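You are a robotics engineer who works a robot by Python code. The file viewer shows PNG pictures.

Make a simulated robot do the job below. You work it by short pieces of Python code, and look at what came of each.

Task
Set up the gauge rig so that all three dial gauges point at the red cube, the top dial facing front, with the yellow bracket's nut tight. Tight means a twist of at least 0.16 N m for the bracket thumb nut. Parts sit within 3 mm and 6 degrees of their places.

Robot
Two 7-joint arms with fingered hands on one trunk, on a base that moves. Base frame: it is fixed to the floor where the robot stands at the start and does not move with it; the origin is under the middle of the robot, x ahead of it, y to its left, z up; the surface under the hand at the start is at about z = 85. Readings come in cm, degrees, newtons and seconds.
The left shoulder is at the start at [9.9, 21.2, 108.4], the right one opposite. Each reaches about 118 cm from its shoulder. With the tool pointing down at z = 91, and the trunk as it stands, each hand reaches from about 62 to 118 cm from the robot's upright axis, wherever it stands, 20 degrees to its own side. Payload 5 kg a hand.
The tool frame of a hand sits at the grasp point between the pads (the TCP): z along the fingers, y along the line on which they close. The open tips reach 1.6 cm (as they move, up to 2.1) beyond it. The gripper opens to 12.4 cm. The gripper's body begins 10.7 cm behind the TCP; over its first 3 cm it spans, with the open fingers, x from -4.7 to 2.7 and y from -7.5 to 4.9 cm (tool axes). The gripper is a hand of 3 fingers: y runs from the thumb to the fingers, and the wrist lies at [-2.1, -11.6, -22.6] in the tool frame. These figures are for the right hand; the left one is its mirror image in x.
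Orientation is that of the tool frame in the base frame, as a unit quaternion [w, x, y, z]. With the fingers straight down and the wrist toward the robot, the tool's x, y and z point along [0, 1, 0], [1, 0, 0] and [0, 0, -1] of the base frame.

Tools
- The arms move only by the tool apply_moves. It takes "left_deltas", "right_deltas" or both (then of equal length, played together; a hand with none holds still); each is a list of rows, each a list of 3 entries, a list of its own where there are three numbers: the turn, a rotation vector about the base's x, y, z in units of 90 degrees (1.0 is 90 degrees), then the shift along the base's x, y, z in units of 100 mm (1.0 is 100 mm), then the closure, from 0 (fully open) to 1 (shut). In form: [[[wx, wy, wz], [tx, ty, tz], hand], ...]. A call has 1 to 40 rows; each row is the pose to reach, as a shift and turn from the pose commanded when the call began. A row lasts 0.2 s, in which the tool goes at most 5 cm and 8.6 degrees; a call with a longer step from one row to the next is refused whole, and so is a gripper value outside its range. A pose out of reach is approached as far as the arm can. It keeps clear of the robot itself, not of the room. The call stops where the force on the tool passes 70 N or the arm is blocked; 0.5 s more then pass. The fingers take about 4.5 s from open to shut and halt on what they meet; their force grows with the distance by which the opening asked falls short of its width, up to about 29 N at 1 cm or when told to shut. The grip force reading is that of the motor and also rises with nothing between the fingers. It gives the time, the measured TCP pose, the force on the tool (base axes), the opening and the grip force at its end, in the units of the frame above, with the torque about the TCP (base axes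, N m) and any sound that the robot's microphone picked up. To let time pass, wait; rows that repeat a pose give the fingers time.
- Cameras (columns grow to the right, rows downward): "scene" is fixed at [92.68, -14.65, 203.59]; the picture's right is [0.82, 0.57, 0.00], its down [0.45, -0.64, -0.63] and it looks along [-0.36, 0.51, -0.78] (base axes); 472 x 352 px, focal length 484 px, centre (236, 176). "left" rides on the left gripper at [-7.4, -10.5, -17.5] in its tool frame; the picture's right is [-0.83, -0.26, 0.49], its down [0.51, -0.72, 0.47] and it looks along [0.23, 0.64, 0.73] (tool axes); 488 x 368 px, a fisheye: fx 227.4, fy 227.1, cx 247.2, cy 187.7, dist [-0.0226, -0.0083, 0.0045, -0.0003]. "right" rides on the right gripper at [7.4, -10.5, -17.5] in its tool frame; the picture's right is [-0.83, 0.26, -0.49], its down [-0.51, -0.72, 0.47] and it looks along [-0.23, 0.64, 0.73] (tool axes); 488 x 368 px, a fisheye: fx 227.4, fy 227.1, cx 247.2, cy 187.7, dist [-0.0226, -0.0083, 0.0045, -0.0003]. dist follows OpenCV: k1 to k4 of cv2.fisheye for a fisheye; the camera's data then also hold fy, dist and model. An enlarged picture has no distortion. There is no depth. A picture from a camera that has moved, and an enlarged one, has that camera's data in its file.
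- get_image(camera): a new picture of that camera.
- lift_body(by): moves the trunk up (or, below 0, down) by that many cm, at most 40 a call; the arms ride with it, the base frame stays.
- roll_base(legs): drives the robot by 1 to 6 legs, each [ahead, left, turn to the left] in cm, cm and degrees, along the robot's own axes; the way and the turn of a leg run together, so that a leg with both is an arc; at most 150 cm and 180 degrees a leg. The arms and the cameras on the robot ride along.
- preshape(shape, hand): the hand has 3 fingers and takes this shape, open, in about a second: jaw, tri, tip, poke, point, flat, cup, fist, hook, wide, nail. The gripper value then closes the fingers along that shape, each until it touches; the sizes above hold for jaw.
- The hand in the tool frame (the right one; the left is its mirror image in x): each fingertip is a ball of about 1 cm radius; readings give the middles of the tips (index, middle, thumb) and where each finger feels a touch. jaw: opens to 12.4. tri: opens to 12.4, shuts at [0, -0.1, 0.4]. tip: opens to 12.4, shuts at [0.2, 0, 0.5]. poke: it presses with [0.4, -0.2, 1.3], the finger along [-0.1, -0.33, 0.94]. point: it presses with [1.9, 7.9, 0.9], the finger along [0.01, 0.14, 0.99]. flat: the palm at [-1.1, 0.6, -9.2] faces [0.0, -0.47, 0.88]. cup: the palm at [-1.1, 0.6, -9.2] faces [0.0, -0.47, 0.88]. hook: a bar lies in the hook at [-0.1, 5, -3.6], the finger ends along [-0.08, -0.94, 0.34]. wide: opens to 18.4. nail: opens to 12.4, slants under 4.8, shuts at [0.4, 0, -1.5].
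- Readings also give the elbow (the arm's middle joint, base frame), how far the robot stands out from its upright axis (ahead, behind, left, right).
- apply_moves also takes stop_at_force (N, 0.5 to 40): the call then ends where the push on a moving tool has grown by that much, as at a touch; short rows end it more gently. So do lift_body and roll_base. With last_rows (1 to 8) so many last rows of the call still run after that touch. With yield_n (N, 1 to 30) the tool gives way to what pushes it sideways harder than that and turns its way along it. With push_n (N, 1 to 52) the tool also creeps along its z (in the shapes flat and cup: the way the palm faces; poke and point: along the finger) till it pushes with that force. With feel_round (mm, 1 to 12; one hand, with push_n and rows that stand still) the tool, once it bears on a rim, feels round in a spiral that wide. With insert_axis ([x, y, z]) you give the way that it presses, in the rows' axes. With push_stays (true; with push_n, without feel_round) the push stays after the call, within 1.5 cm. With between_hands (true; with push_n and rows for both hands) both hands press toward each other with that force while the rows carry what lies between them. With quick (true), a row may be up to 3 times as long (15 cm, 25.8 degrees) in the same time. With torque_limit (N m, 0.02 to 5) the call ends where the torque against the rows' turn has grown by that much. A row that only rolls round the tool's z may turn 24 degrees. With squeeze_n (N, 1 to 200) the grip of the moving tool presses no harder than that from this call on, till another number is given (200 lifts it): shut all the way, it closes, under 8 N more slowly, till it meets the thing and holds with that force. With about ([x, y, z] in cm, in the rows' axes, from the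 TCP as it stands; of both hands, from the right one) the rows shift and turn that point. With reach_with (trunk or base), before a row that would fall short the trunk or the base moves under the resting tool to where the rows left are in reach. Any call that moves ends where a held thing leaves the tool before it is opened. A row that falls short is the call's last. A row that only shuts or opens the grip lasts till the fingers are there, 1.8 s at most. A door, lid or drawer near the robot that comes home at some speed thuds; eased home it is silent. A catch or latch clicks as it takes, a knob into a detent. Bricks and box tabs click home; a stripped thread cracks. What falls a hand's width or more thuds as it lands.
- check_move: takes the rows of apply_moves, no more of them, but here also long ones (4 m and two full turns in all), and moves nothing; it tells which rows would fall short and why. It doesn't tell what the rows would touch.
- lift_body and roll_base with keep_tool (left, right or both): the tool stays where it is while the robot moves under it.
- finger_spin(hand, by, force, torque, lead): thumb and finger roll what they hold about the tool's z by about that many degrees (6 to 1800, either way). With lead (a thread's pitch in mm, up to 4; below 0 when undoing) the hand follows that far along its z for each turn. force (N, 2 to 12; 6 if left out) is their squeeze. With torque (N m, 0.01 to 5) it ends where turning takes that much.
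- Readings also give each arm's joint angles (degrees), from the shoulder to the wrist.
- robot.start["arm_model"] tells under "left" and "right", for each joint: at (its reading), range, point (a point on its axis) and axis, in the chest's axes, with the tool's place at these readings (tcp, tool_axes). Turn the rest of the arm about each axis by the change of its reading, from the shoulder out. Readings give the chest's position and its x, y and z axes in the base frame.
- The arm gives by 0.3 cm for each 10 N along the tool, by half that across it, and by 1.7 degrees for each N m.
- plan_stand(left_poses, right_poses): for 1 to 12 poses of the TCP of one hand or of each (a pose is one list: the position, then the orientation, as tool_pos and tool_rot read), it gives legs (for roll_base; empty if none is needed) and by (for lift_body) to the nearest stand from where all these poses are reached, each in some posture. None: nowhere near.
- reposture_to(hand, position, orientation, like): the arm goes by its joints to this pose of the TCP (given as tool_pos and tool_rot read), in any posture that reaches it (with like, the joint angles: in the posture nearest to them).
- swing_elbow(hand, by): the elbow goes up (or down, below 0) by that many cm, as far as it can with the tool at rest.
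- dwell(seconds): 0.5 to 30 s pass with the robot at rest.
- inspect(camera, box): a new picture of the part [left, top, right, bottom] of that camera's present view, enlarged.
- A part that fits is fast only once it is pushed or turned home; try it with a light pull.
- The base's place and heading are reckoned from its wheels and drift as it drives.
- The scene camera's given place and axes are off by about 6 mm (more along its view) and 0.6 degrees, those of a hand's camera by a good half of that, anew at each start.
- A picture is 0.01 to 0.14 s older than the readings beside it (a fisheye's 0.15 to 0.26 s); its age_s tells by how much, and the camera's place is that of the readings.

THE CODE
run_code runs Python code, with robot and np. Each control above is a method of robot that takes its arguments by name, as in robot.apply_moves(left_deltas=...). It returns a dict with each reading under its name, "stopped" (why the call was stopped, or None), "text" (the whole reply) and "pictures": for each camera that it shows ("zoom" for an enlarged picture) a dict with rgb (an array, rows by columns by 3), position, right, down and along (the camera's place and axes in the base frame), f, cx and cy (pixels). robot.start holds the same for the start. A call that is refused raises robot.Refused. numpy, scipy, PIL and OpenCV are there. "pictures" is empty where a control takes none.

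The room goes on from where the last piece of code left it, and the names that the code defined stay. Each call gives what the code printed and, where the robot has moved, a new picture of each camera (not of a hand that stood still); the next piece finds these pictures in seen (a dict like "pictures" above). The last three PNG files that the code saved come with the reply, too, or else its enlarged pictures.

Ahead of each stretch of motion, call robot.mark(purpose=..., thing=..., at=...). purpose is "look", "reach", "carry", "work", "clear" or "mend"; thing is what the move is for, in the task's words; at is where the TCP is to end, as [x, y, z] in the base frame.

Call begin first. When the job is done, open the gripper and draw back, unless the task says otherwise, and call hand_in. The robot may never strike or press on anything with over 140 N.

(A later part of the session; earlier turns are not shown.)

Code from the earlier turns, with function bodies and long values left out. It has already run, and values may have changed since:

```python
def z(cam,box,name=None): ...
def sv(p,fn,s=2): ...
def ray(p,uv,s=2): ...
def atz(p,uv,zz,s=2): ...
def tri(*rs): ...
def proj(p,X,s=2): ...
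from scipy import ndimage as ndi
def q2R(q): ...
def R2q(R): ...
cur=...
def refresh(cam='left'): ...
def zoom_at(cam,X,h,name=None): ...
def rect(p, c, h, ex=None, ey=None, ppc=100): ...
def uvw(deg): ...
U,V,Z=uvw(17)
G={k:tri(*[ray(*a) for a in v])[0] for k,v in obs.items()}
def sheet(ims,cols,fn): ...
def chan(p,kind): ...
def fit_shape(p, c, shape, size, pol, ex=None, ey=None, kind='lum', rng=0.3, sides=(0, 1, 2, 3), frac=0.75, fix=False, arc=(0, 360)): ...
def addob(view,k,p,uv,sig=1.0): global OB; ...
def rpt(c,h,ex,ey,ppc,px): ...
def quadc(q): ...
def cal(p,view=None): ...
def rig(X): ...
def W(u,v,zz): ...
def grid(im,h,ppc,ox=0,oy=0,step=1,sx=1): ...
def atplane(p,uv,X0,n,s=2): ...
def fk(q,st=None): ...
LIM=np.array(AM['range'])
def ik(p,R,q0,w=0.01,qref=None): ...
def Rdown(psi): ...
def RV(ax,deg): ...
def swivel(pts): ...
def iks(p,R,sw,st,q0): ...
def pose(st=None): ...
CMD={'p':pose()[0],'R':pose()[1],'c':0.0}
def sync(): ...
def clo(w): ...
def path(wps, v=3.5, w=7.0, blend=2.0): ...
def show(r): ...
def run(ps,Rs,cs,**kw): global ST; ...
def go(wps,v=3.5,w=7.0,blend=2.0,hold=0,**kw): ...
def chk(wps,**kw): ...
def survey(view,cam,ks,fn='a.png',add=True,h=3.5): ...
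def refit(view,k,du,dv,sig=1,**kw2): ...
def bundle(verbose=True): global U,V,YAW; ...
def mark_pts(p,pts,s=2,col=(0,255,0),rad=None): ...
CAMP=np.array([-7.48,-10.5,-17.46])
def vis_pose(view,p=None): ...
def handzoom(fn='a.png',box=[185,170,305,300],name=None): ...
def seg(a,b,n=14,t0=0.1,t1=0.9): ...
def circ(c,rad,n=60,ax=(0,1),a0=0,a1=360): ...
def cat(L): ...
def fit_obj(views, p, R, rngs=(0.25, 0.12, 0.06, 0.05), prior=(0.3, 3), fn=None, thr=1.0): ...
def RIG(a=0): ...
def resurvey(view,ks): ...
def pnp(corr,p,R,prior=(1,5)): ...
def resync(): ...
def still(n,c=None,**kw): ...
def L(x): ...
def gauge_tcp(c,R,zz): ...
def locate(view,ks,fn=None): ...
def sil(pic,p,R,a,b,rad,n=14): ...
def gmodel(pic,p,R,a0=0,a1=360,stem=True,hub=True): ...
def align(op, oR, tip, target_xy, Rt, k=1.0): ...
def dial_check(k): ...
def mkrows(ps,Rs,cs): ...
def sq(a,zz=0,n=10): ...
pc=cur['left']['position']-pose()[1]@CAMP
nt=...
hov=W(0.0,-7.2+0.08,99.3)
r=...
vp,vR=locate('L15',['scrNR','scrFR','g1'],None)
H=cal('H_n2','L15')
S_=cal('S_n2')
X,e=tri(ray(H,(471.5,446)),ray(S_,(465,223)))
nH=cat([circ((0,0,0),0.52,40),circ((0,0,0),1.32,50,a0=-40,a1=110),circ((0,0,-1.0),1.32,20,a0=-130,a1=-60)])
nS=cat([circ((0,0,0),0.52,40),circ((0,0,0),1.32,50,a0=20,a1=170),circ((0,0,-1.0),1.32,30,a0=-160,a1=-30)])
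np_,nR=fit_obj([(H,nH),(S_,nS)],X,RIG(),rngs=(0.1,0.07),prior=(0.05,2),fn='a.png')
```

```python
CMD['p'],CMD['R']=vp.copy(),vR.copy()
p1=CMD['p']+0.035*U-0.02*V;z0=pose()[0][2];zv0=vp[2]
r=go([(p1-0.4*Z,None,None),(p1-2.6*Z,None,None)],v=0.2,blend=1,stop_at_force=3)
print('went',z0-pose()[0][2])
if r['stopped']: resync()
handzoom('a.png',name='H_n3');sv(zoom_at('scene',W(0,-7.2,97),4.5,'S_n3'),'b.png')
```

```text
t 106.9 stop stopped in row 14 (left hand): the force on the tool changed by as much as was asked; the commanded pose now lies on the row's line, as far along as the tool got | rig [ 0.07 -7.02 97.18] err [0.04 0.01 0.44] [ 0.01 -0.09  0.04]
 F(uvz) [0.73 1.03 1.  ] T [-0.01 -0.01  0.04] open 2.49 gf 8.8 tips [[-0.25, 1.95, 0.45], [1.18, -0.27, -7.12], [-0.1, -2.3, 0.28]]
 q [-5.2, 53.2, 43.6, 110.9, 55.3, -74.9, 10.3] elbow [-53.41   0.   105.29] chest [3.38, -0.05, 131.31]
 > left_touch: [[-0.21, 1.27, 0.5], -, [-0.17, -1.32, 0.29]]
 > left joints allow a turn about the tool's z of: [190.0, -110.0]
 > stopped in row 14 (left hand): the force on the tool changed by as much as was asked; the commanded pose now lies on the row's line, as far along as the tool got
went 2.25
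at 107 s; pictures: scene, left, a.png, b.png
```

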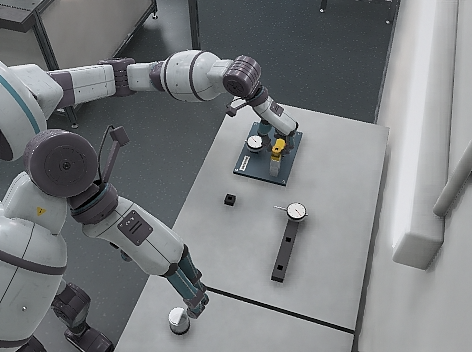

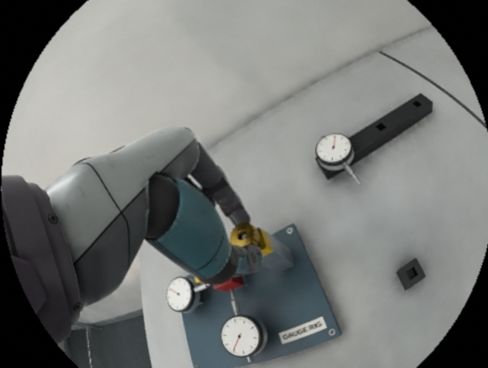

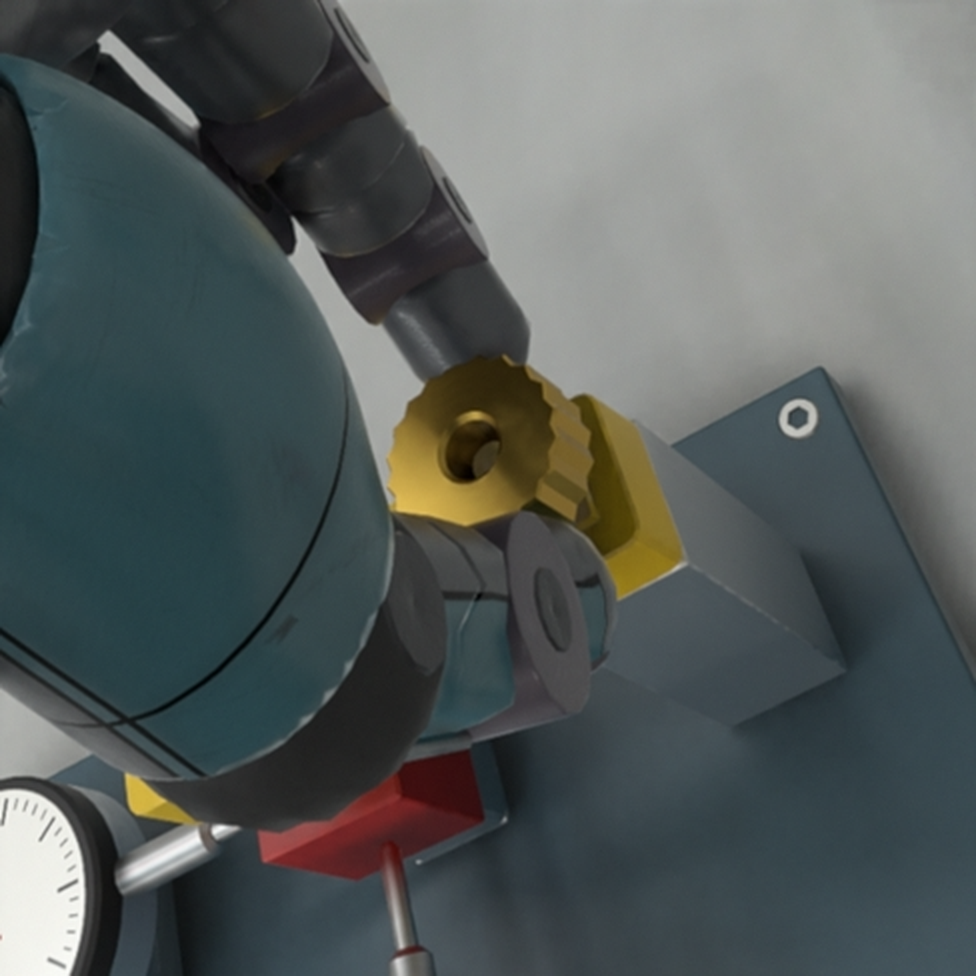

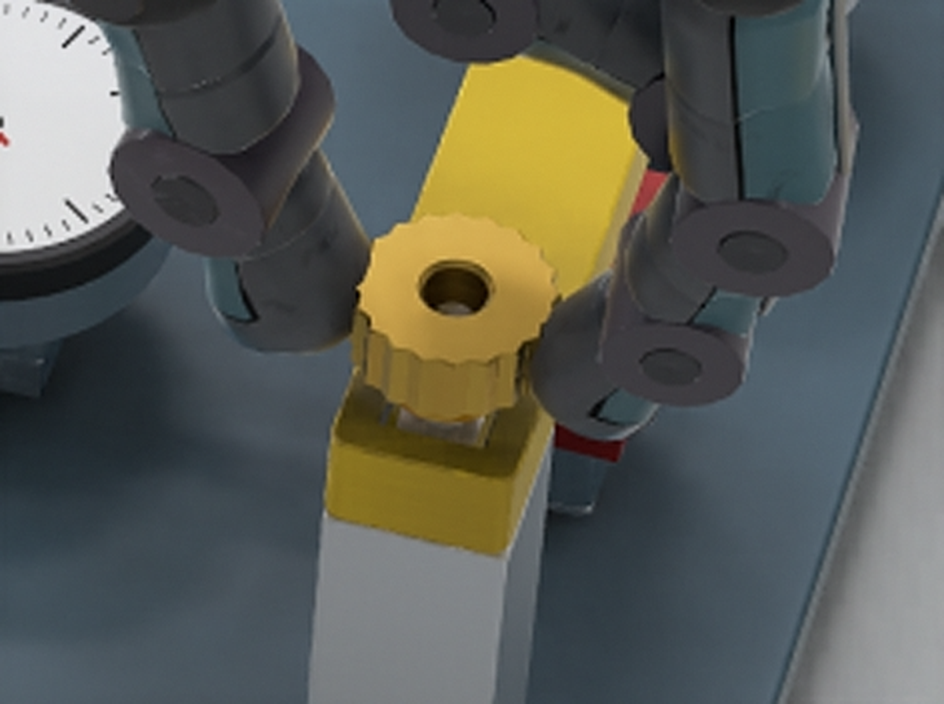

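```python
def nut_z(z0,fn=None,name=None):
    S_=cal(zoom_at('scene',W(0,-7.2,97),4.5,name))
    f=fit_shape(S_,W(0,-7.2,z0),'ci',0.5,-1,rng=0.25,kind='R')
    o,d=ray(S_,f['uv'],1);X=o+d*((G['stud']-o)@V)/(d@V);print('nut top',rig(X),round(f['size'],2),f['inl'])
    if fn: sv(S_,fn)
    return X[2]
nz=nut_z(97.3)
robot.mark(purpose='work',thing='bracket thumb nut',at=L(CMD['p']-0.45*Z))
r=robot.finger_spin(hand='left',by=720,force=6,torque=0.2,lead=1.25);ST=r;show(r)
nz=nut_z(nz-0.2,'b.png');handzoom('a.png')
```

```text
nut top [ 0.01 -7.2  97.39] 0.51 0.8333333333333334
t 146.8 stop None | rig [-0.03 -7.23 96.95] err [ 0.   -0.22 -0.23] [-0.08 -0.02  0.04]
 F(uvz) [ 0.08 -0.44  0.3 ] T [ 0.02 -0.01  0.03] open 3.18 gf 0.0 tips [[-0.26, 2.47, 0.5], [1.18, -0.37, -6.16], [-0.09, -2.6, 0.32]]
 q [-5.2, 53.1, 43.5, 110.9, 55.3, -74.8, 10.3] elbow [-53.05  -0.09 105.22] chest [3.38, -0.06, 131.31]
 > fingers rolled: 719.0
 > strokes: 20
nut top [ 0.01 -7.2  96.99] 0.51 0.6888888888888889
at 147 s; pictures: scene, left, b.png, a.png
```

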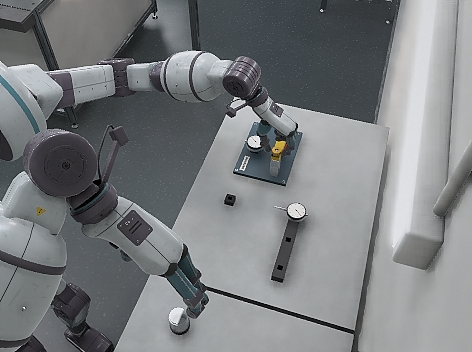

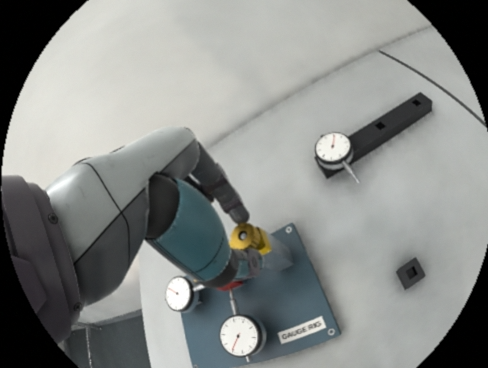

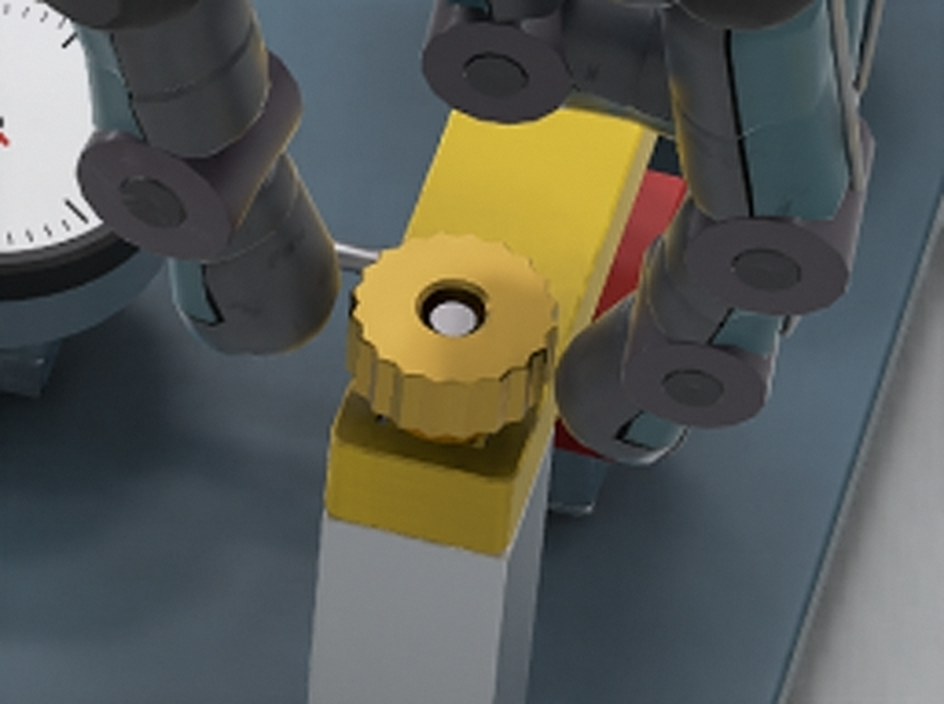

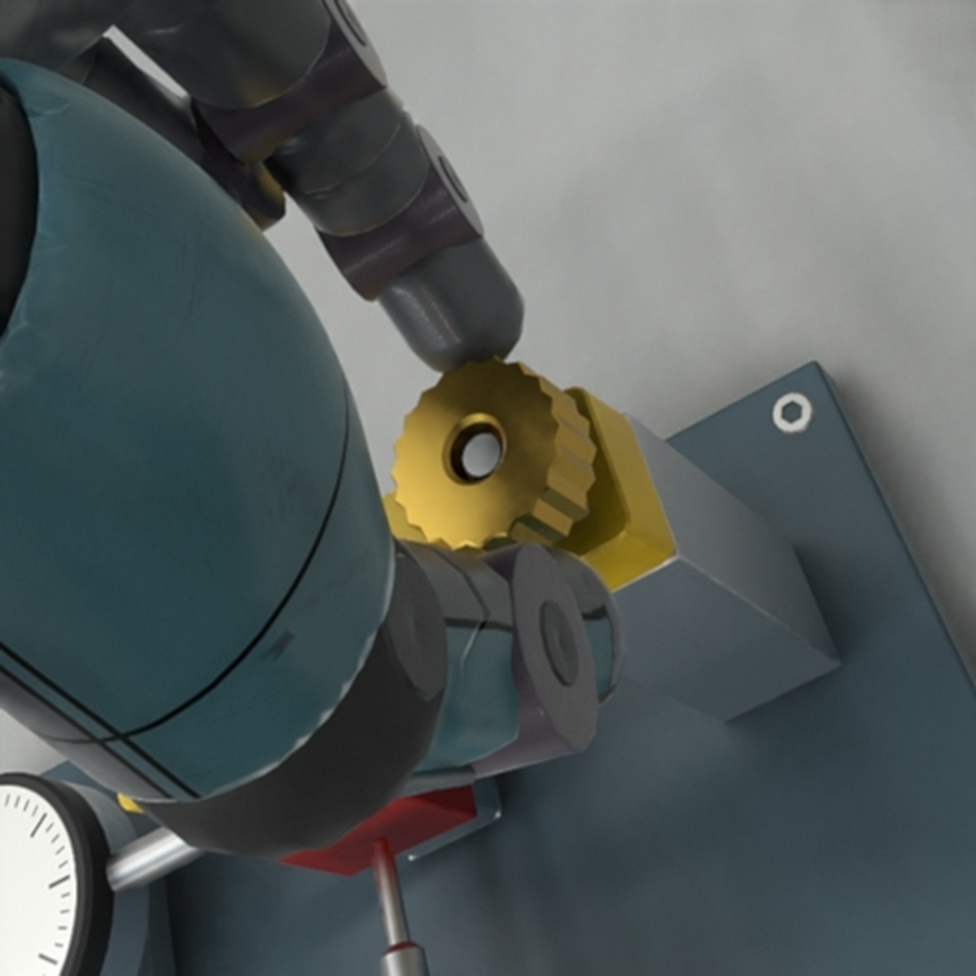

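```python
r=robot.finger_spin(hand='left',by=540,force=10,torque=0.22,lead=2.0);ST=r;show(r)
nz=nut_z(96.87,'b.png','S_n5');handzoom('a.png',name='H_n5')
```

```text
t 220.9 stop the twist at the wrist rose to the torque asked for | rig [-0.11 -6.89 96.89] err [-0.17  0.08 -0.29] [ 0.64 -0.39 42.25]
 F(uvz) [-0.06 -0.19 -0.7 ] T [0.01 0.01 0.01] open 4.25 gf 0.1 tips [[-0.09, 3.19, 0.5], [1.22, -0.44, -5.77], [0.09, -3.26, 0.38]]
 q [3.0, 51.7, 33.4, 116.7, 27.2, -93.6, 53.6] elbow [-49.68  -2.54 102.95] chest [3.39, -0.06, 131.31]
 > fingers rolled: 532.0
 > strokes: 18
 > stopped: the twist at the wrist rose to the torque asked for
nut top [ 0.01 -7.2  96.79] 0.43 0.9111111111111111
at 221 s; pictures: scene, left, b.png, a.png
```

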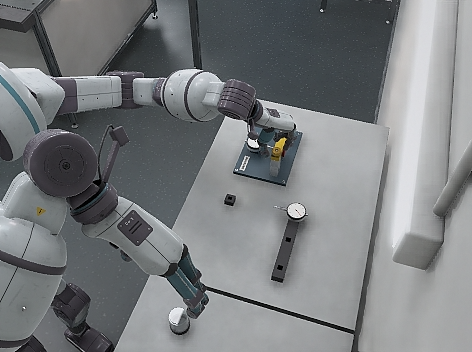

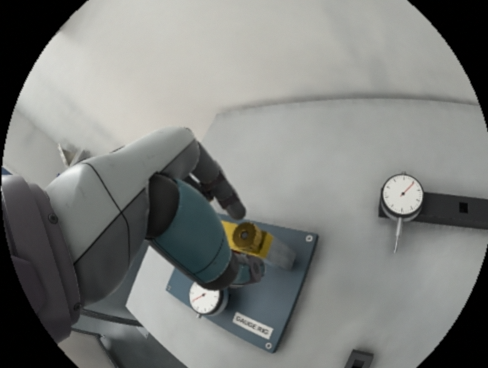

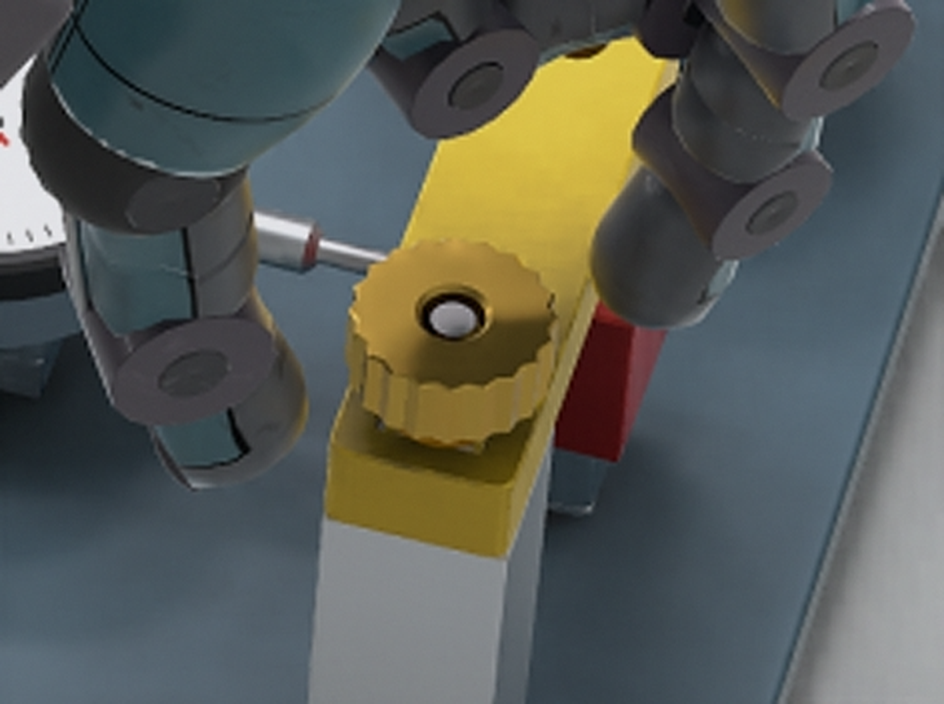

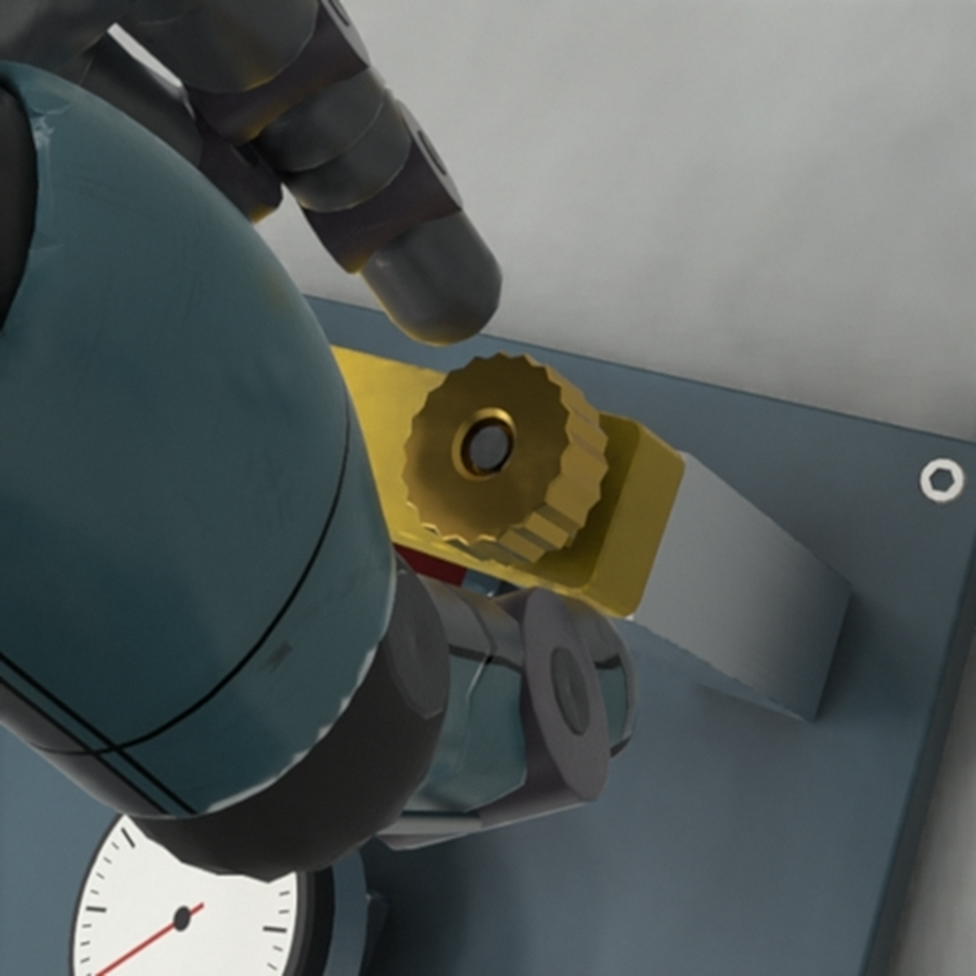

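```python
sync();CMD['c']=0.65
vp,vR=locate('L16',['scrNR','scrFR','g1'],None)
CMD['p'],CMD['R']=vp.copy(),vR.copy()
print('stud in tool',vR.T@(G['stud']-vp))
pg=np.r_[(G['stud']+0.15*vR[:,0]+0.06*vR[:,1])[:2],vp[2]]
r=run([pg]*3,[vR]*3,[0.73,1.0,1.0],squeeze_n=22)
handzoom('a.png',name='H_n6')
c0=np.r_[G['stud'][:2],pg[2]]
angs=np.arange(1,17)*1.25
r=run([c0+RV(Z,-a)@(pg-c0) for a in angs],[RV(Z,-a)@vR for a in angs],[1.0]*len(angs),torque_limit=0.22)
handzoom('b.png',name='H_n7')
```

```text
L16 scrNR d [ 0.13 -0.21] 0.399 0.0 1.0 True
L16 scrFR d [ 0.17 -0.04] 0.399 0.0 1.0 True
L16 g1 d [0.33 0.01] 2.524 0.0 1.0 True
C [46.78 76.67 87.96] yaw 16.837709092663005 rms 0.708196567199642 [('L1', 'C', 2.6)]
L16 scrNR [-0.01 -0.01] 0.4 1.0 True
L16 scrFR [-0.   -0.01] 0.398 1.0 True
L16 g1 [0.   0.01] 2.504 1.0 True
C [46.78 76.67 87.96] yaw 16.83784360000902 rms 0.7087619401152461 [('L1', 'C', 2.6)]
vis-cmd [-0.   -0.04 -0.17] vis-read [-0.   -0.04 -0.17] rot [ 0.3   0.35 -0.57]
stud in tool [-0.29 -0.08 -0.03]
t 223.0 stop None | rig [-0.14 -7.09 96.77] err [-0.08 -0.06  0.05] [-0.19 -0.38  0.32]
 F(uvz) [ 0.72 -0.74 -0.4 ] T [-0.02  0.03  0.  ] open 2.25 gf 21.7 tips [[-0.15, 1.99, 0.48], [1.24, -0.4, -6.51], [0.14, -2.12, 0.32]]
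 q [3.1, 51.7, 33.3, 116.8, 27.2, -93.5, 53.7] elbow [-49.78  -2.54 102.45] chest [3.38, -0.05, 131.31]
 > left_mean force: [0.24, 0.3, -0.18]
 > left_touch: [[-0.11, 1.42, 0.55], -, [-0.06, -1.3, 0.29]]
 > left joints allow a turn about the tool's z of: [230.0, -70.0]
t 227.9 stop stopped in row 13 (left hand): the torque grew by the amount asked; the commanded pose is now the measured one | rig [-0.12 -7.09 96.78] err [-0.11 -0.08  0.06] [-0.44 -0.37  5.63]
 F(uvz) [0.32 0.01 0.2 ] T [ 0.03 -0.01  0.19] open 2.25 gf 22.6 tips [[-0.15, 1.99, 0.48], [1.23, -0.24, -7.15], [-0.21, -2.1, 0.24]]
 q [-0.7, 51.3, 37.9, 116.0, 35.0, -85.1, 39.5] elbow [-51.83  -1.9  103.26] chest [3.38, -0.07, 131.31]
 > left_touch: [[-0.22, 1.46, 0.53], -, [-0.05, -1.29, 0.19]]
 > left joints allow a turn about the tool's z of: [220.0, -50.0]
 > stopped in row 13 (left hand): the torque grew by the amount asked; the commanded pose is now the measured one
at 228 s; pictures: scene, left, a.png, b.png
```

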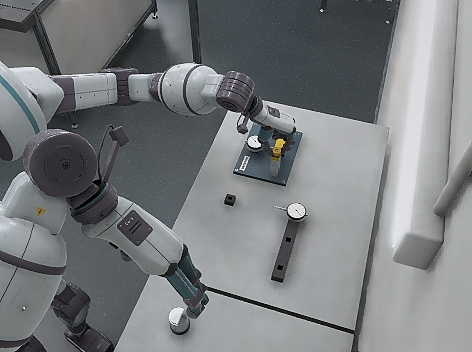

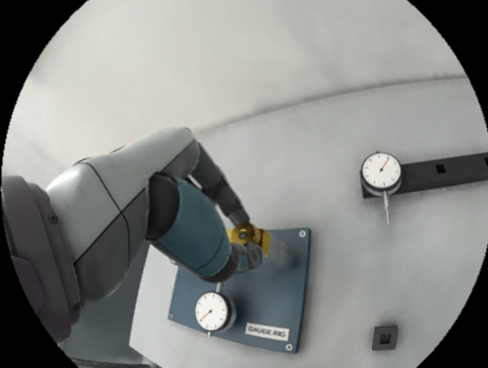

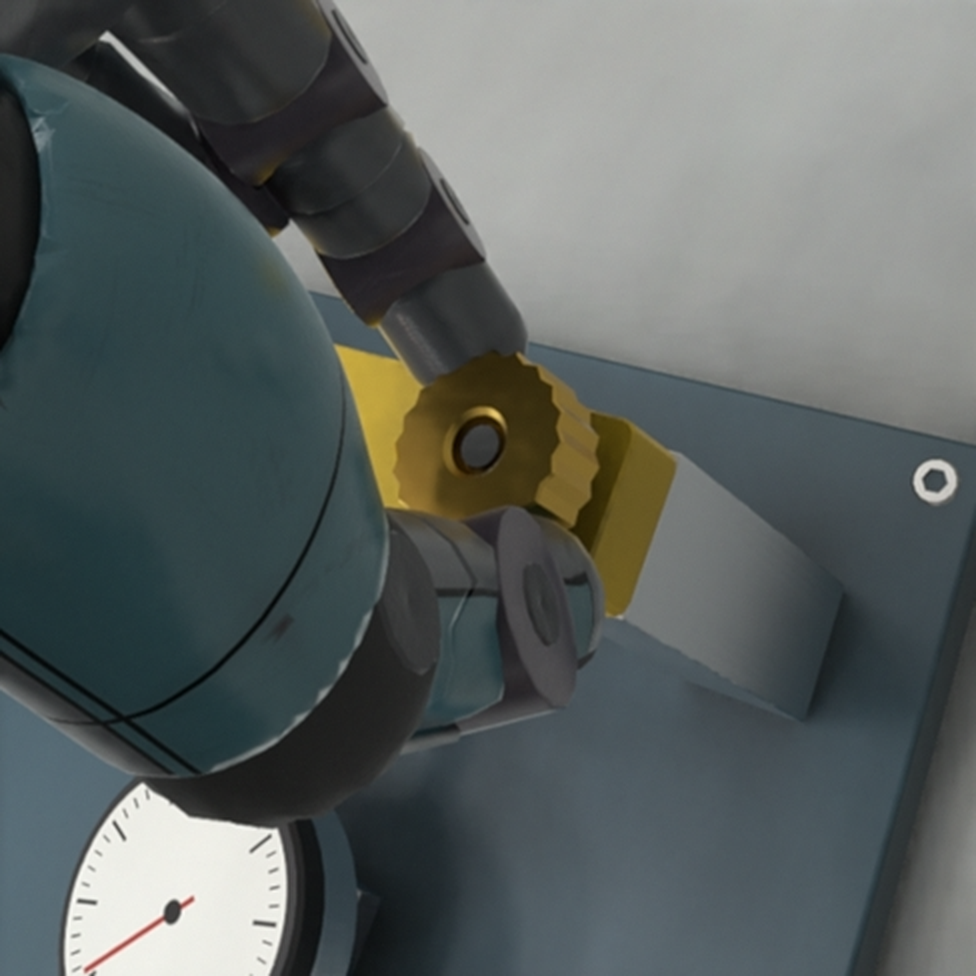

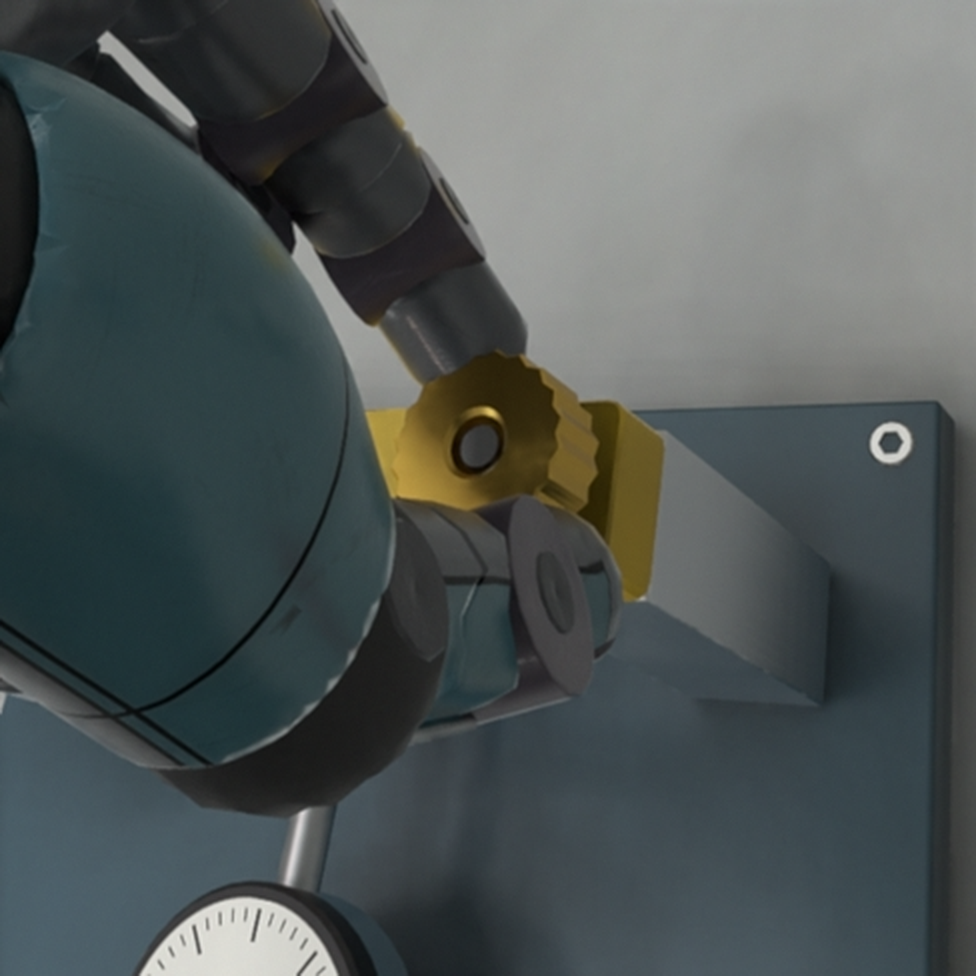

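```python
sync()
r=robot.dwell(seconds=1.0);ST=r;show(r)
locate('L17',['scrNR','scrFR','g1'],None)
def teeth(p,c,arcs):
    a=np.radians(np.concatenate([np.arange(x,y,0.5) for x,y in arcs]));t=np.arange(1.15,1.5,0.004)
    X=c+t[None,:,None]*(np.cos(a)[:,None,None]*U+np.sin(a)[:,None,None]*V);uv=proj(p,X,1)-.5
    g=0
    for ch in range(3): g=g+ndi.gaussian_filter1d(ndi.map_coordinates(p['rgb'][...,ch].astype(float),[uv[...,1],uv[...,0]],order=3),4,axis=1,order=1)**2
    return a,t[g.argmax(1)]
ims=[]
for nm,vw in [('H_n5','L16'),('H_n7','L17')]:
    p=cal(nm,vw);ims.append(grid(rect(p,W(0,-7.2,96.85),1.8,U,V,180),1.8,180,step=0.45))
sheet(ims,2,'a.png')
```

```text
t 228.9 stop None | rig [-0.15 -7.04 96.81] err [-0.04  0.04  0.03] [0.04 0.1  0.11]
 F(uvz) [-1.01  1.14  0.6 ] T [ 0.02 -0.04  0.33] open 2.07 gf 21.5 tips [[-0.42, 2.15, 0.47], [1.23, -0.24, -7.15], [-0.21, -2.1, 0.24]]
 q [-0.7, 51.2, 37.9, 116.1, 34.9, -85.2, 39.6] elbow [-51.81  -1.88 103.3 ] chest [3.36, -0.06, 131.31]
 > left_mean force: [-0.38, -0.14, 0.35]
 > left_touch: [[-0.49, 1.37, 0.43], -, [-0.07, -1.32, 0.32]]
L17 scrNR d [-0.13 -0.03] 0.4 0.0 0.98 True
L17 scrFR d [-0.1  -0.03] 0.4 0.0 1.0 True
L17 g1 d [-0.07 -0.06] 2.518 0.0 1.0 True
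C [46.78 76.67 87.96] yaw 16.83560737274452 rms 0.699671340224169 [('L1', 'C', 2.6)]
L17 scrNR [-0. -0.] 0.399 0.98 True
L17 scrFR [-0.01  0.  ] 0.399 1.0 True
L17 g1 [ 0. -0.] 2.512 1.0 True
C [46.78 76.67 87.96] yaw 16.835590918235177 rms 0.6996197928969586 [('L1', 'C', 2.6)]
vis-cmd [-0.08  0.11 -0.07] vis-read [-0.04  0.07 -0.1 ] rot [0.2  0.06 0.18]
at 229 s; pictures: scene, a.png
```

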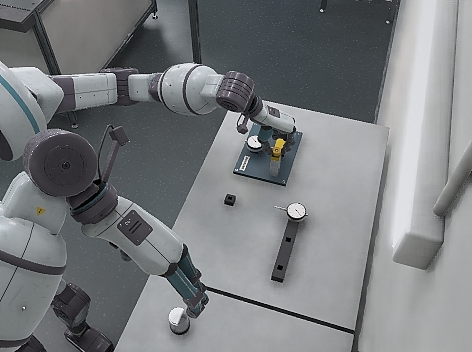

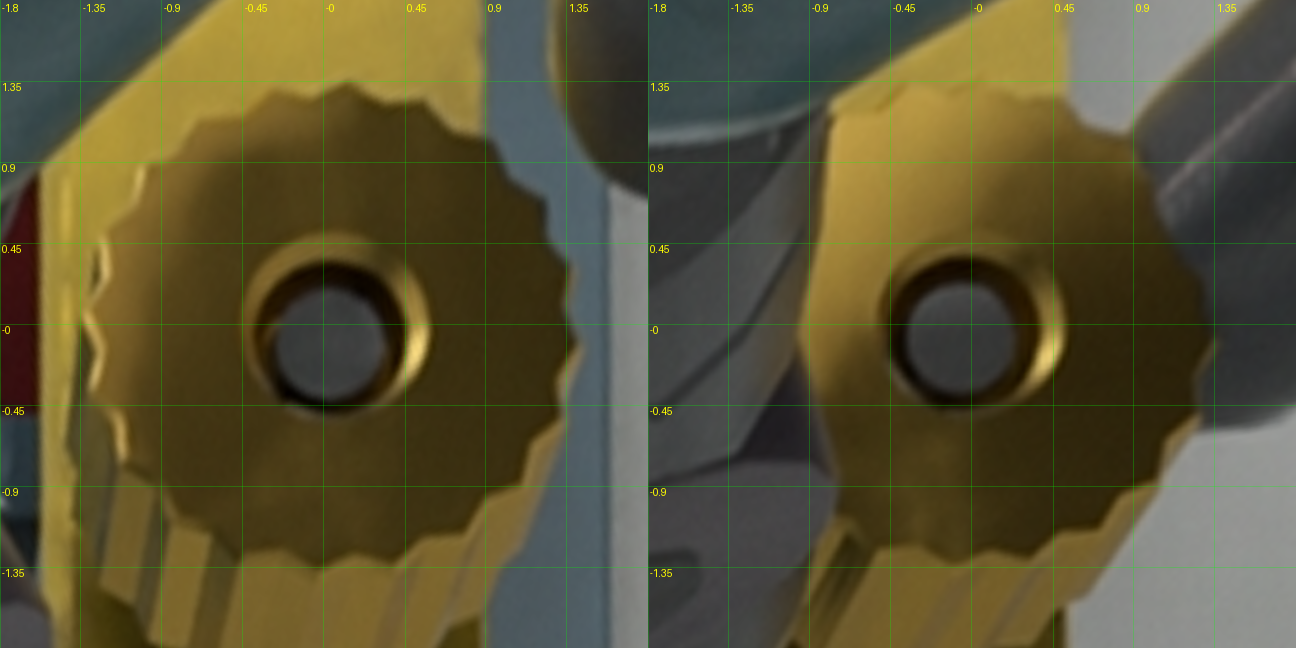

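```python
for psi,t in [(-80,0),(-80,7),(-70,7),(80,0),(80,7)]:
  for sw in (35,50,65):
    q=np.array(ST['left_joint angles']);out=[]
    R0=RV(V,t)@Rdown(psi)
    for n,p,R in [('mid',W(6,-15,101),Rdown(psi/2)),('pick',W(10,-21,89),R0),('up',W(10,-21,95),R0),('half',W(7,-12,104),RV(V,-45)@R0),('hov',W(0,0,104),RV(V,-90)@R0),('fin',W(-0.8,0,97.8),RV(V,-90)@R0)]:
        q,e=iks(p,R,sw,ST,q);pts=fk(q)[2]
        if n in('pick','half','hov','fin'): out.append('%s %s m%d'%(n,q[4:].round(0),np.minimum(q-LIM[:,0],LIM[:,1]-q).min()))
    camp=p+R@CAMP;ax=(pts[5]-pts[4]);ax/=np.linalg.norm(ax);s=(pts[5]-camp)@ax
    print(psi,t,sw,' | '.join(out),'elbow',rig(pts[3]).round(0),'wrist',rig(pts[5]).round(0),'cam',rig(camp).round(0),'cam-forearm',round(s,1),round(np.linalg.norm(camp-(pts[5]-s*ax)),1))
```

```text
-80 0 35 pick [  73. -101.  -72.] m14 | half [ 86. -79. -94.] m36 | hov [ 122.  -66. -154.] m17 | fin [ 123.  -69. -161.] m10 elbow [-59. -14.  91.] wrist [-23.  12.  98.] cam [-18.   9.  89.] cam-forearm -0.7 10.9
-80 0 50 pick [ 85. -91. -70.] m23 | half [ 95. -67. -94.] m41 | hov [ 136.  -58. -162.] m9 | fin [ 137.  -60. -169.] m3 elbow [-63.  -9.  96.] wrist [-23.  12.  98.] cam [-18.   9.  89.] cam-forearm -2.6 10.6
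-80 0 65 pick [ 96. -81. -70.] m33 | half [105. -55. -96.] m41 | hov [ 152.  -51. -174.] m-1 | fin [ 153.  -54. -179.] m-7 elbow [-65.  -4. 102.] wrist [-23.  12.  98.] cam [-18.   9.  89.] cam-forearm -4.5 10.0
-80 7 35 pick [  73. -105.  -70.] m9 | half [ 84. -84. -88.] m30 | hov [ 116.  -67. -145.] m27 | fin [ 117.  -69. -152.] m20 elbow [-59. -13.  92.] wrist [-23.  12. 101.] cam [-19.   9.  91.] cam-forearm 0.8 10.9
-80 7 50 pick [ 86. -96. -68.] m18 | half [ 93. -72. -88.] m42 | hov [ 129.  -58. -152.] m20 | fin [ 130.  -60. -158.] m13 elbow [-63.  -8.  97.] wrist [-23.  12. 101.] cam [-19.   9.  91.] cam-forearm -1.1 10.9
-80 7 65 pick [ 97. -87. -68.] m28 | half [103. -61. -90.] m43 | hov [ 145.  -50. -162.] m9 | fin [ 145.  -52. -168.] m3 elbow [-65.  -3. 103.] wrist [-23.  12. 101.] cam [-19.   9.  91.] cam-forearm -3.1 10.5
-70 7 35 pick [  71. -101.  -61.] m14 | half [ 84. -78. -81.] m36 | hov [ 122.  -64. -141.] m30 | fin [ 123.  -67. -148.] m24 elbow [-59. -14.  92.] wrist [-23.  12.  99.] cam [-19.   7.  89.] cam-forearm 1.1 10.9
-70 7 50 pick [ 83. -91. -58.] m23 | half [ 93. -66. -80.] m41 | hov [ 136.  -55. -149.] m22 | fin [ 136.  -58. -156.] m16 elbow [-63.  -8.  96.] wrist [-23.  12.  99.] cam [-19.   7.  89.] cam-forearm -0.9 10.9
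-70 7 65 pick [ 94. -82. -58.] m33 | half [102. -54. -82.] m41 | hov [ 153.  -48. -161.] m10 | fin [ 153.  -52. -167.] m5 elbow [-65.  -4. 102.] wrist [-23.  12.  99.] cam [-19.   7.  89.] cam-forearm -2.9 10.5
80 0 35 pick [  -4. -117.   82.] m-2 | half [ -6. -88.  97.] m19 | hov [-37. -29. 143.] m27 | fin [-51. -24. 156.] m15 elbow [-66. -22.  88.] wrist [-23. -11.  94.] cam [-18. -12. 103.] cam-forearm -6.7 8.6
80 0 50 pick [  11. -117.   96.] m-1 | half [ -0. -89. 111.] m19 | hov [-45. -38. 161.] m11 | fin [-57. -35. 171.] m0 elbow [-68. -14.  93.] wrist [-23. -11.  94.] cam [-18. -12. 103.] cam-forearm -5.9 9.2
80 0 65 pick [  26. -113.  108.] m2 | half [  6. -88. 125.] m19 | hov [-48. -47. 174.] m-2 | fin [-57. -46. 182.] m-10 elbow [-67.  -7.  99.] wrist [-23. -11.  94.] cam [-18. -12. 103.] cam-forearm -4.6 9.9
80 7 35 pick [  -3. -121.   78.] m-6 | half [ -3. -96.  93.] m19 | hov [-23. -35. 127.] m24 | fin [-33. -28. 135.] m29 elbow [-66. -22.  88.] wrist [-24. -11.  96.] cam [-17. -12. 105.] cam-forearm -8.1 7.3
80 7 50 pick [  13. -121.   92.] m-5 | half [  4. -95. 107.] m19 | hov [-31. -41. 146.] m24 | fin [-42. -36. 155.] m17 elbow [-68. -14.  93.] wrist [-24. -11.  96.] cam [-17. -12. 105.] cam-forearm -7.4 8.0
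80 7 65 pick [  29. -116.  104.] m-1 | half [ 12. -94. 120.] m21 | hov [-36. -48. 162.] m10 | fin [-45. -45. 169.] m2 elbow [-68.  -7.  99.] wrist [-24. -11.  96.] cam [-17. -12. 105.] cam-forearm -6.2 9.0
at 229 s; pictures: none, as the robot has not moved
```

```python
robot.mark(purpose='clear',thing='bracket thumb nut',at=L(W(3,-11,102)))
r=still(1,0.64)
r=go([(CMD['p']+3.5*Z,None,None),(W(3,-11,102),Rdown(0),None)],v=2.5,w=8)
robot.mark(purpose='reach',thing='top dial gauge',at=L(G['g1']))
r=robot.preshape(shape='jaw',hand='left');ST=r;show(r);CMD['c']=0.0
vp,vR=locate('L18',['scrNR','scrFR','g1'],None)
H=cal(zoom_at('left',W(0,0,95.05),3,'H_hole'),'L18');S_=cal(zoom_at('scene',W(0,-3,95.05),6,'S_hole'))
fs=[fit_shape(p,W(0,0,95.05),'ci',0.425,-1,rng=0.35) for p in (H,S_)]
for f in fs: print(rig(f['X']),f['size'],f['inl'])
X,e=tri(ray(H,fs[0]['uv'],1),ray(S_,fs[1]['uv'],1));print('hole',rig(X),e)
sv(H,'a.png',1.5);sv(S_,'b.png')
```

```text
t 230.5 stop None | rig [-0.12 -7.07 96.78] err [0.   0.01 0.  ] [-0.06  0.15 -0.36]
 F(uvz) [ 0.49 -0.46  0.2 ] T [ 0.01  0.04 -0.01] open 4.34 gf 0.0 tips [[-0.01, 3.21, 0.41], [1.32, -0.52, -5.77], [0.01, -3.34, 0.43]]
 q [-0.8, 51.3, 38.0, 116.0, 35.3, -84.9, 39.1] elbow [-51.81  -1.87 103.3 ] chest [3.37, -0.06, 131.31]
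 > left_mean force: [-0.02, 0.22, 0.34]
 > left joints allow a turn about the tool's z of: [220.0, -50.0]
t 232.4 stop None | rig [  3.15 -11.01 101.98] err [ 0.15  0.03 -0.02] [ 0.23  0.12 -0.41]
 F(uvz) [-1.01 -0.22  0.6 ] T [0.02 0.02 0.03] open 4.4 gf 0.0 tips [[-0.01, 3.21, 0.41], [1.29, -0.54, -5.68], [0.01, -3.34, 0.43]]
 q [2.3, 58.1, 38.2, 111.8, 55.2, -79.4, 15.7] elbow [-48.01   0.63 107.4 ] chest [3.36, -0.06, 131.31]
 > left joints allow a turn about the tool's z of: [190.0, -90.0]
t 233.3 stop None | rig [  3.18 -10.98 102.  ] err [0.17 0.07 0.  ] [ 0.23  0.12 -0.32]
 F(uvz) [0.27 0.55 0.  ] T [-0.   -0.01 -0.02] open 11.94 gf 0.0 tips [[-0.65, 7.12, 0.34], [1.62, 6.26, 0.47], [-0.04, -7.18, 0.26]]
 q [2.3, 58.1, 38.3, 111.7, 55.2, -79.4, 15.7] elbow [-48.11   0.31 107.49] chest [3.38, -0.06, 131.31]
L18 scrNR d [0.02 0.08] 0.4 0.0 0.91 True
L18 scrFR d [0.04 0.1 ] 0.399 0.0 1.0 True
L18 g1 d [0.06 0.09] 2.513 0.0 1.0 True
C [46.78 76.67 87.96] yaw 16.83364793038931 rms 0.6901267973703106 [('L1', 'C', 2.6)]
L18 scrNR [ 0. -0.] 0.399 0.91 True
L18 scrFR [0. 0.] 0.398 1.0 True
L18 g1 [0. 0.] 2.51 1.0 True
C [46.78 76.67 87.96] yaw 16.83365980713066 rms 0.6901441229722576 [('L1', 'C', 2.6)]
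vis-cmd [ 0.09  0.14 -0.06] vis-read [-0.08  0.06 -0.06] rot [ 0.21  0.16 -0.26]
[-0.05 -0.11 95.05] 0.41755751837974536 1.0
[-0.01 -0.12 95.05] 0.4270951396185191 1.0
hole [-0.02 -0.03 94.96] [0.0, 0.0]
at 233 s; pictures: scene, left, a.png, b.png
```

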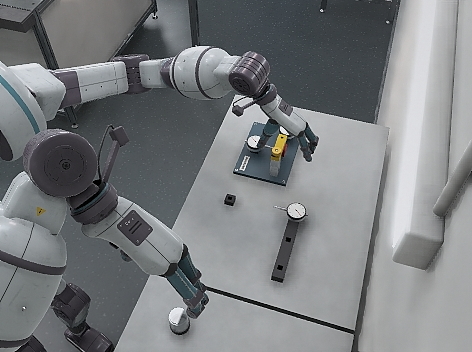

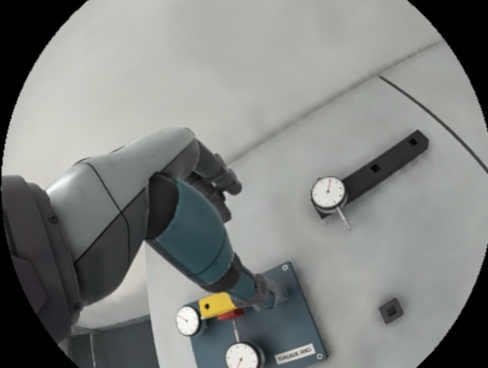

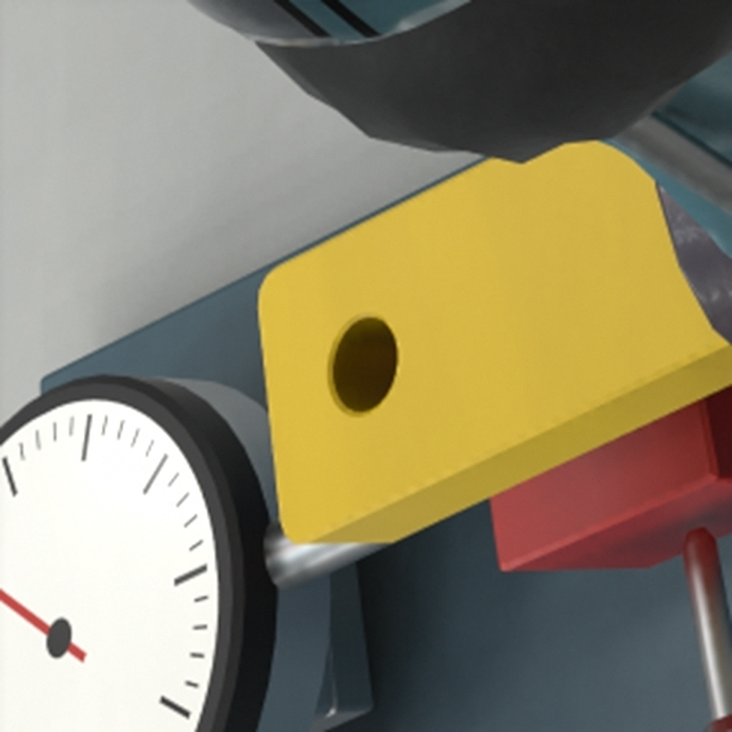

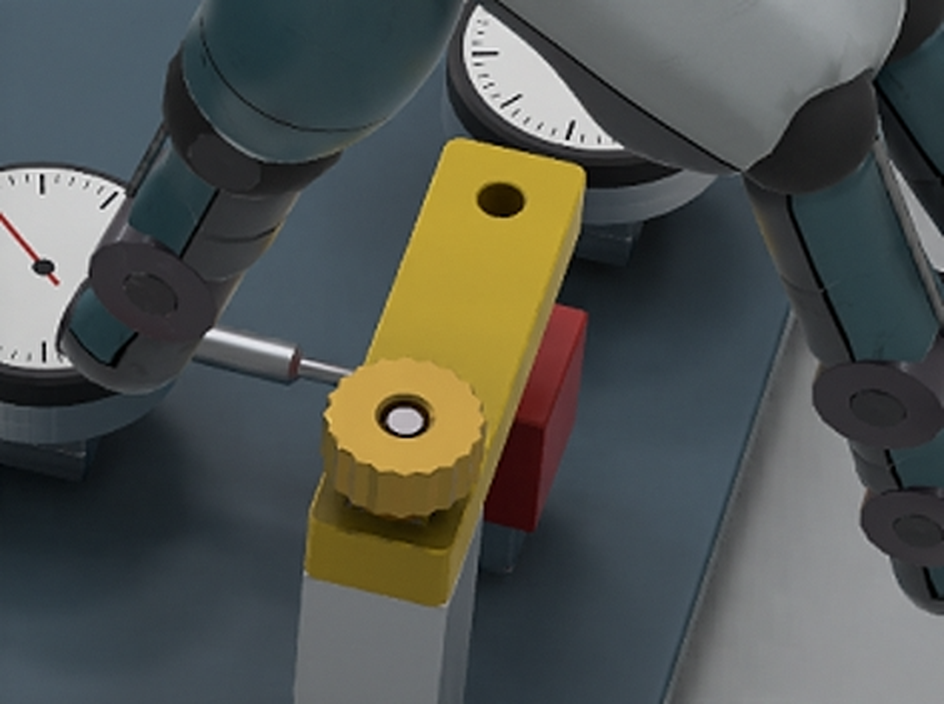

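```python
HOLE=rig(X)
CMD['p'],CMD['R']=vp.copy(),vR.copy()
R0=Rdown(-70);Rg=RV(R0[:,1],-7)@RV(R0[:,0],-1.1)@R0;print('x.z,y.z',Rg[2,0],Rg[2,1])
cont=np.array([[-0.6,2.68,0.49],[1.4,2.8,0.41],[0.1,-2.58,0.3]])
ctr=np.array([0.36,0.1,0.38])
gt=np.r_[G['g1'][:2],G['g1'][2]-0.44]-Rg@ctr
print(rig(gt),(gt+cont@Rg.T)[:,2],G['g1'][2],'lowest index',(gt+Rg@np.array([-1.34,4.5,1.62]))[2],rig(gt+Rg@np.array([1.1,4.5,1.6])),rig(gt+Rg@np.array([1.1,3.4,1.6])))
wp=[(gt+7.5*Z,Rg,clo(7.4)),(gt+3.6*Z,None,clo(7.0))]
r=go(wp,w=8,v=2.5)
handzoom('a.png',[150,130,340,330])
try: vp,vR=locate('L19',['scrNR','scrFR','g1'],None)
except KeyError: vp=None
```

```text
x.z,y.z -0.12186934340514746 0.019054347575167916
[  9.7  -21.02  89.19] [88.82 88.66 88.83] 89.2073755331573 lowest index 87.82786213187988 [ 12.1  -24.96  87.55] [ 11.72 -23.93  87.53]
t 236.4 stop None | rig [  9.85 -21.14  92.79] err [ 0.18 -0.07  0.  ] [-0.11  0.1   0.01]
 F(uvz) [-0.92  0.07  0.3 ] T [0.02 0.02 0.01] open 7.06 gf 0.1 tips [[-0.8, 4.44, 0.5], [1.57, 4.42, 0.48], [-0.01, -4.58, 0.42]]
 q [38.4, 60.7, -2.9, 79.4, 95.2, -85.4, -56.8] elbow [-33.61  -4.47 109.17] chest [3.39, 0.06, 131.08]
 > left joints allow a turn about the tool's z of: [120.0, -210.0]
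L19 scrNR d [-0.03  0.02] 0.404 0.0 1.0 True
L19 scrFR d [0.06 0.01] 0.424 0.0 0.78 True
L19 g1 d [ 0.15 -0.07] 2.526 0.0 0.73 True
C [46.79 76.67 87.95] yaw 16.82808295902341 rms 0.6932880430953946 [('L1', 'C', 2.6)]
L19 scrNR [0.   0.01] 0.401 1.0 True
L19 scrFR [-0.02 -0.01] 0.421 0.81 True
L19 g1 [0. 0.] 2.504 0.73 True
C [46.79 76.67 87.95] yaw 16.828355759739228 rms 0.6931135071243322 [('L1', 'C', 2.6)]
vis-cmd [ 0.2  -0.07 -0.05] vis-read [ 0.02  0.   -0.05] rot [-0.09 -0.01  0.15]
at 236 s; pictures: scene, left, a.png
```

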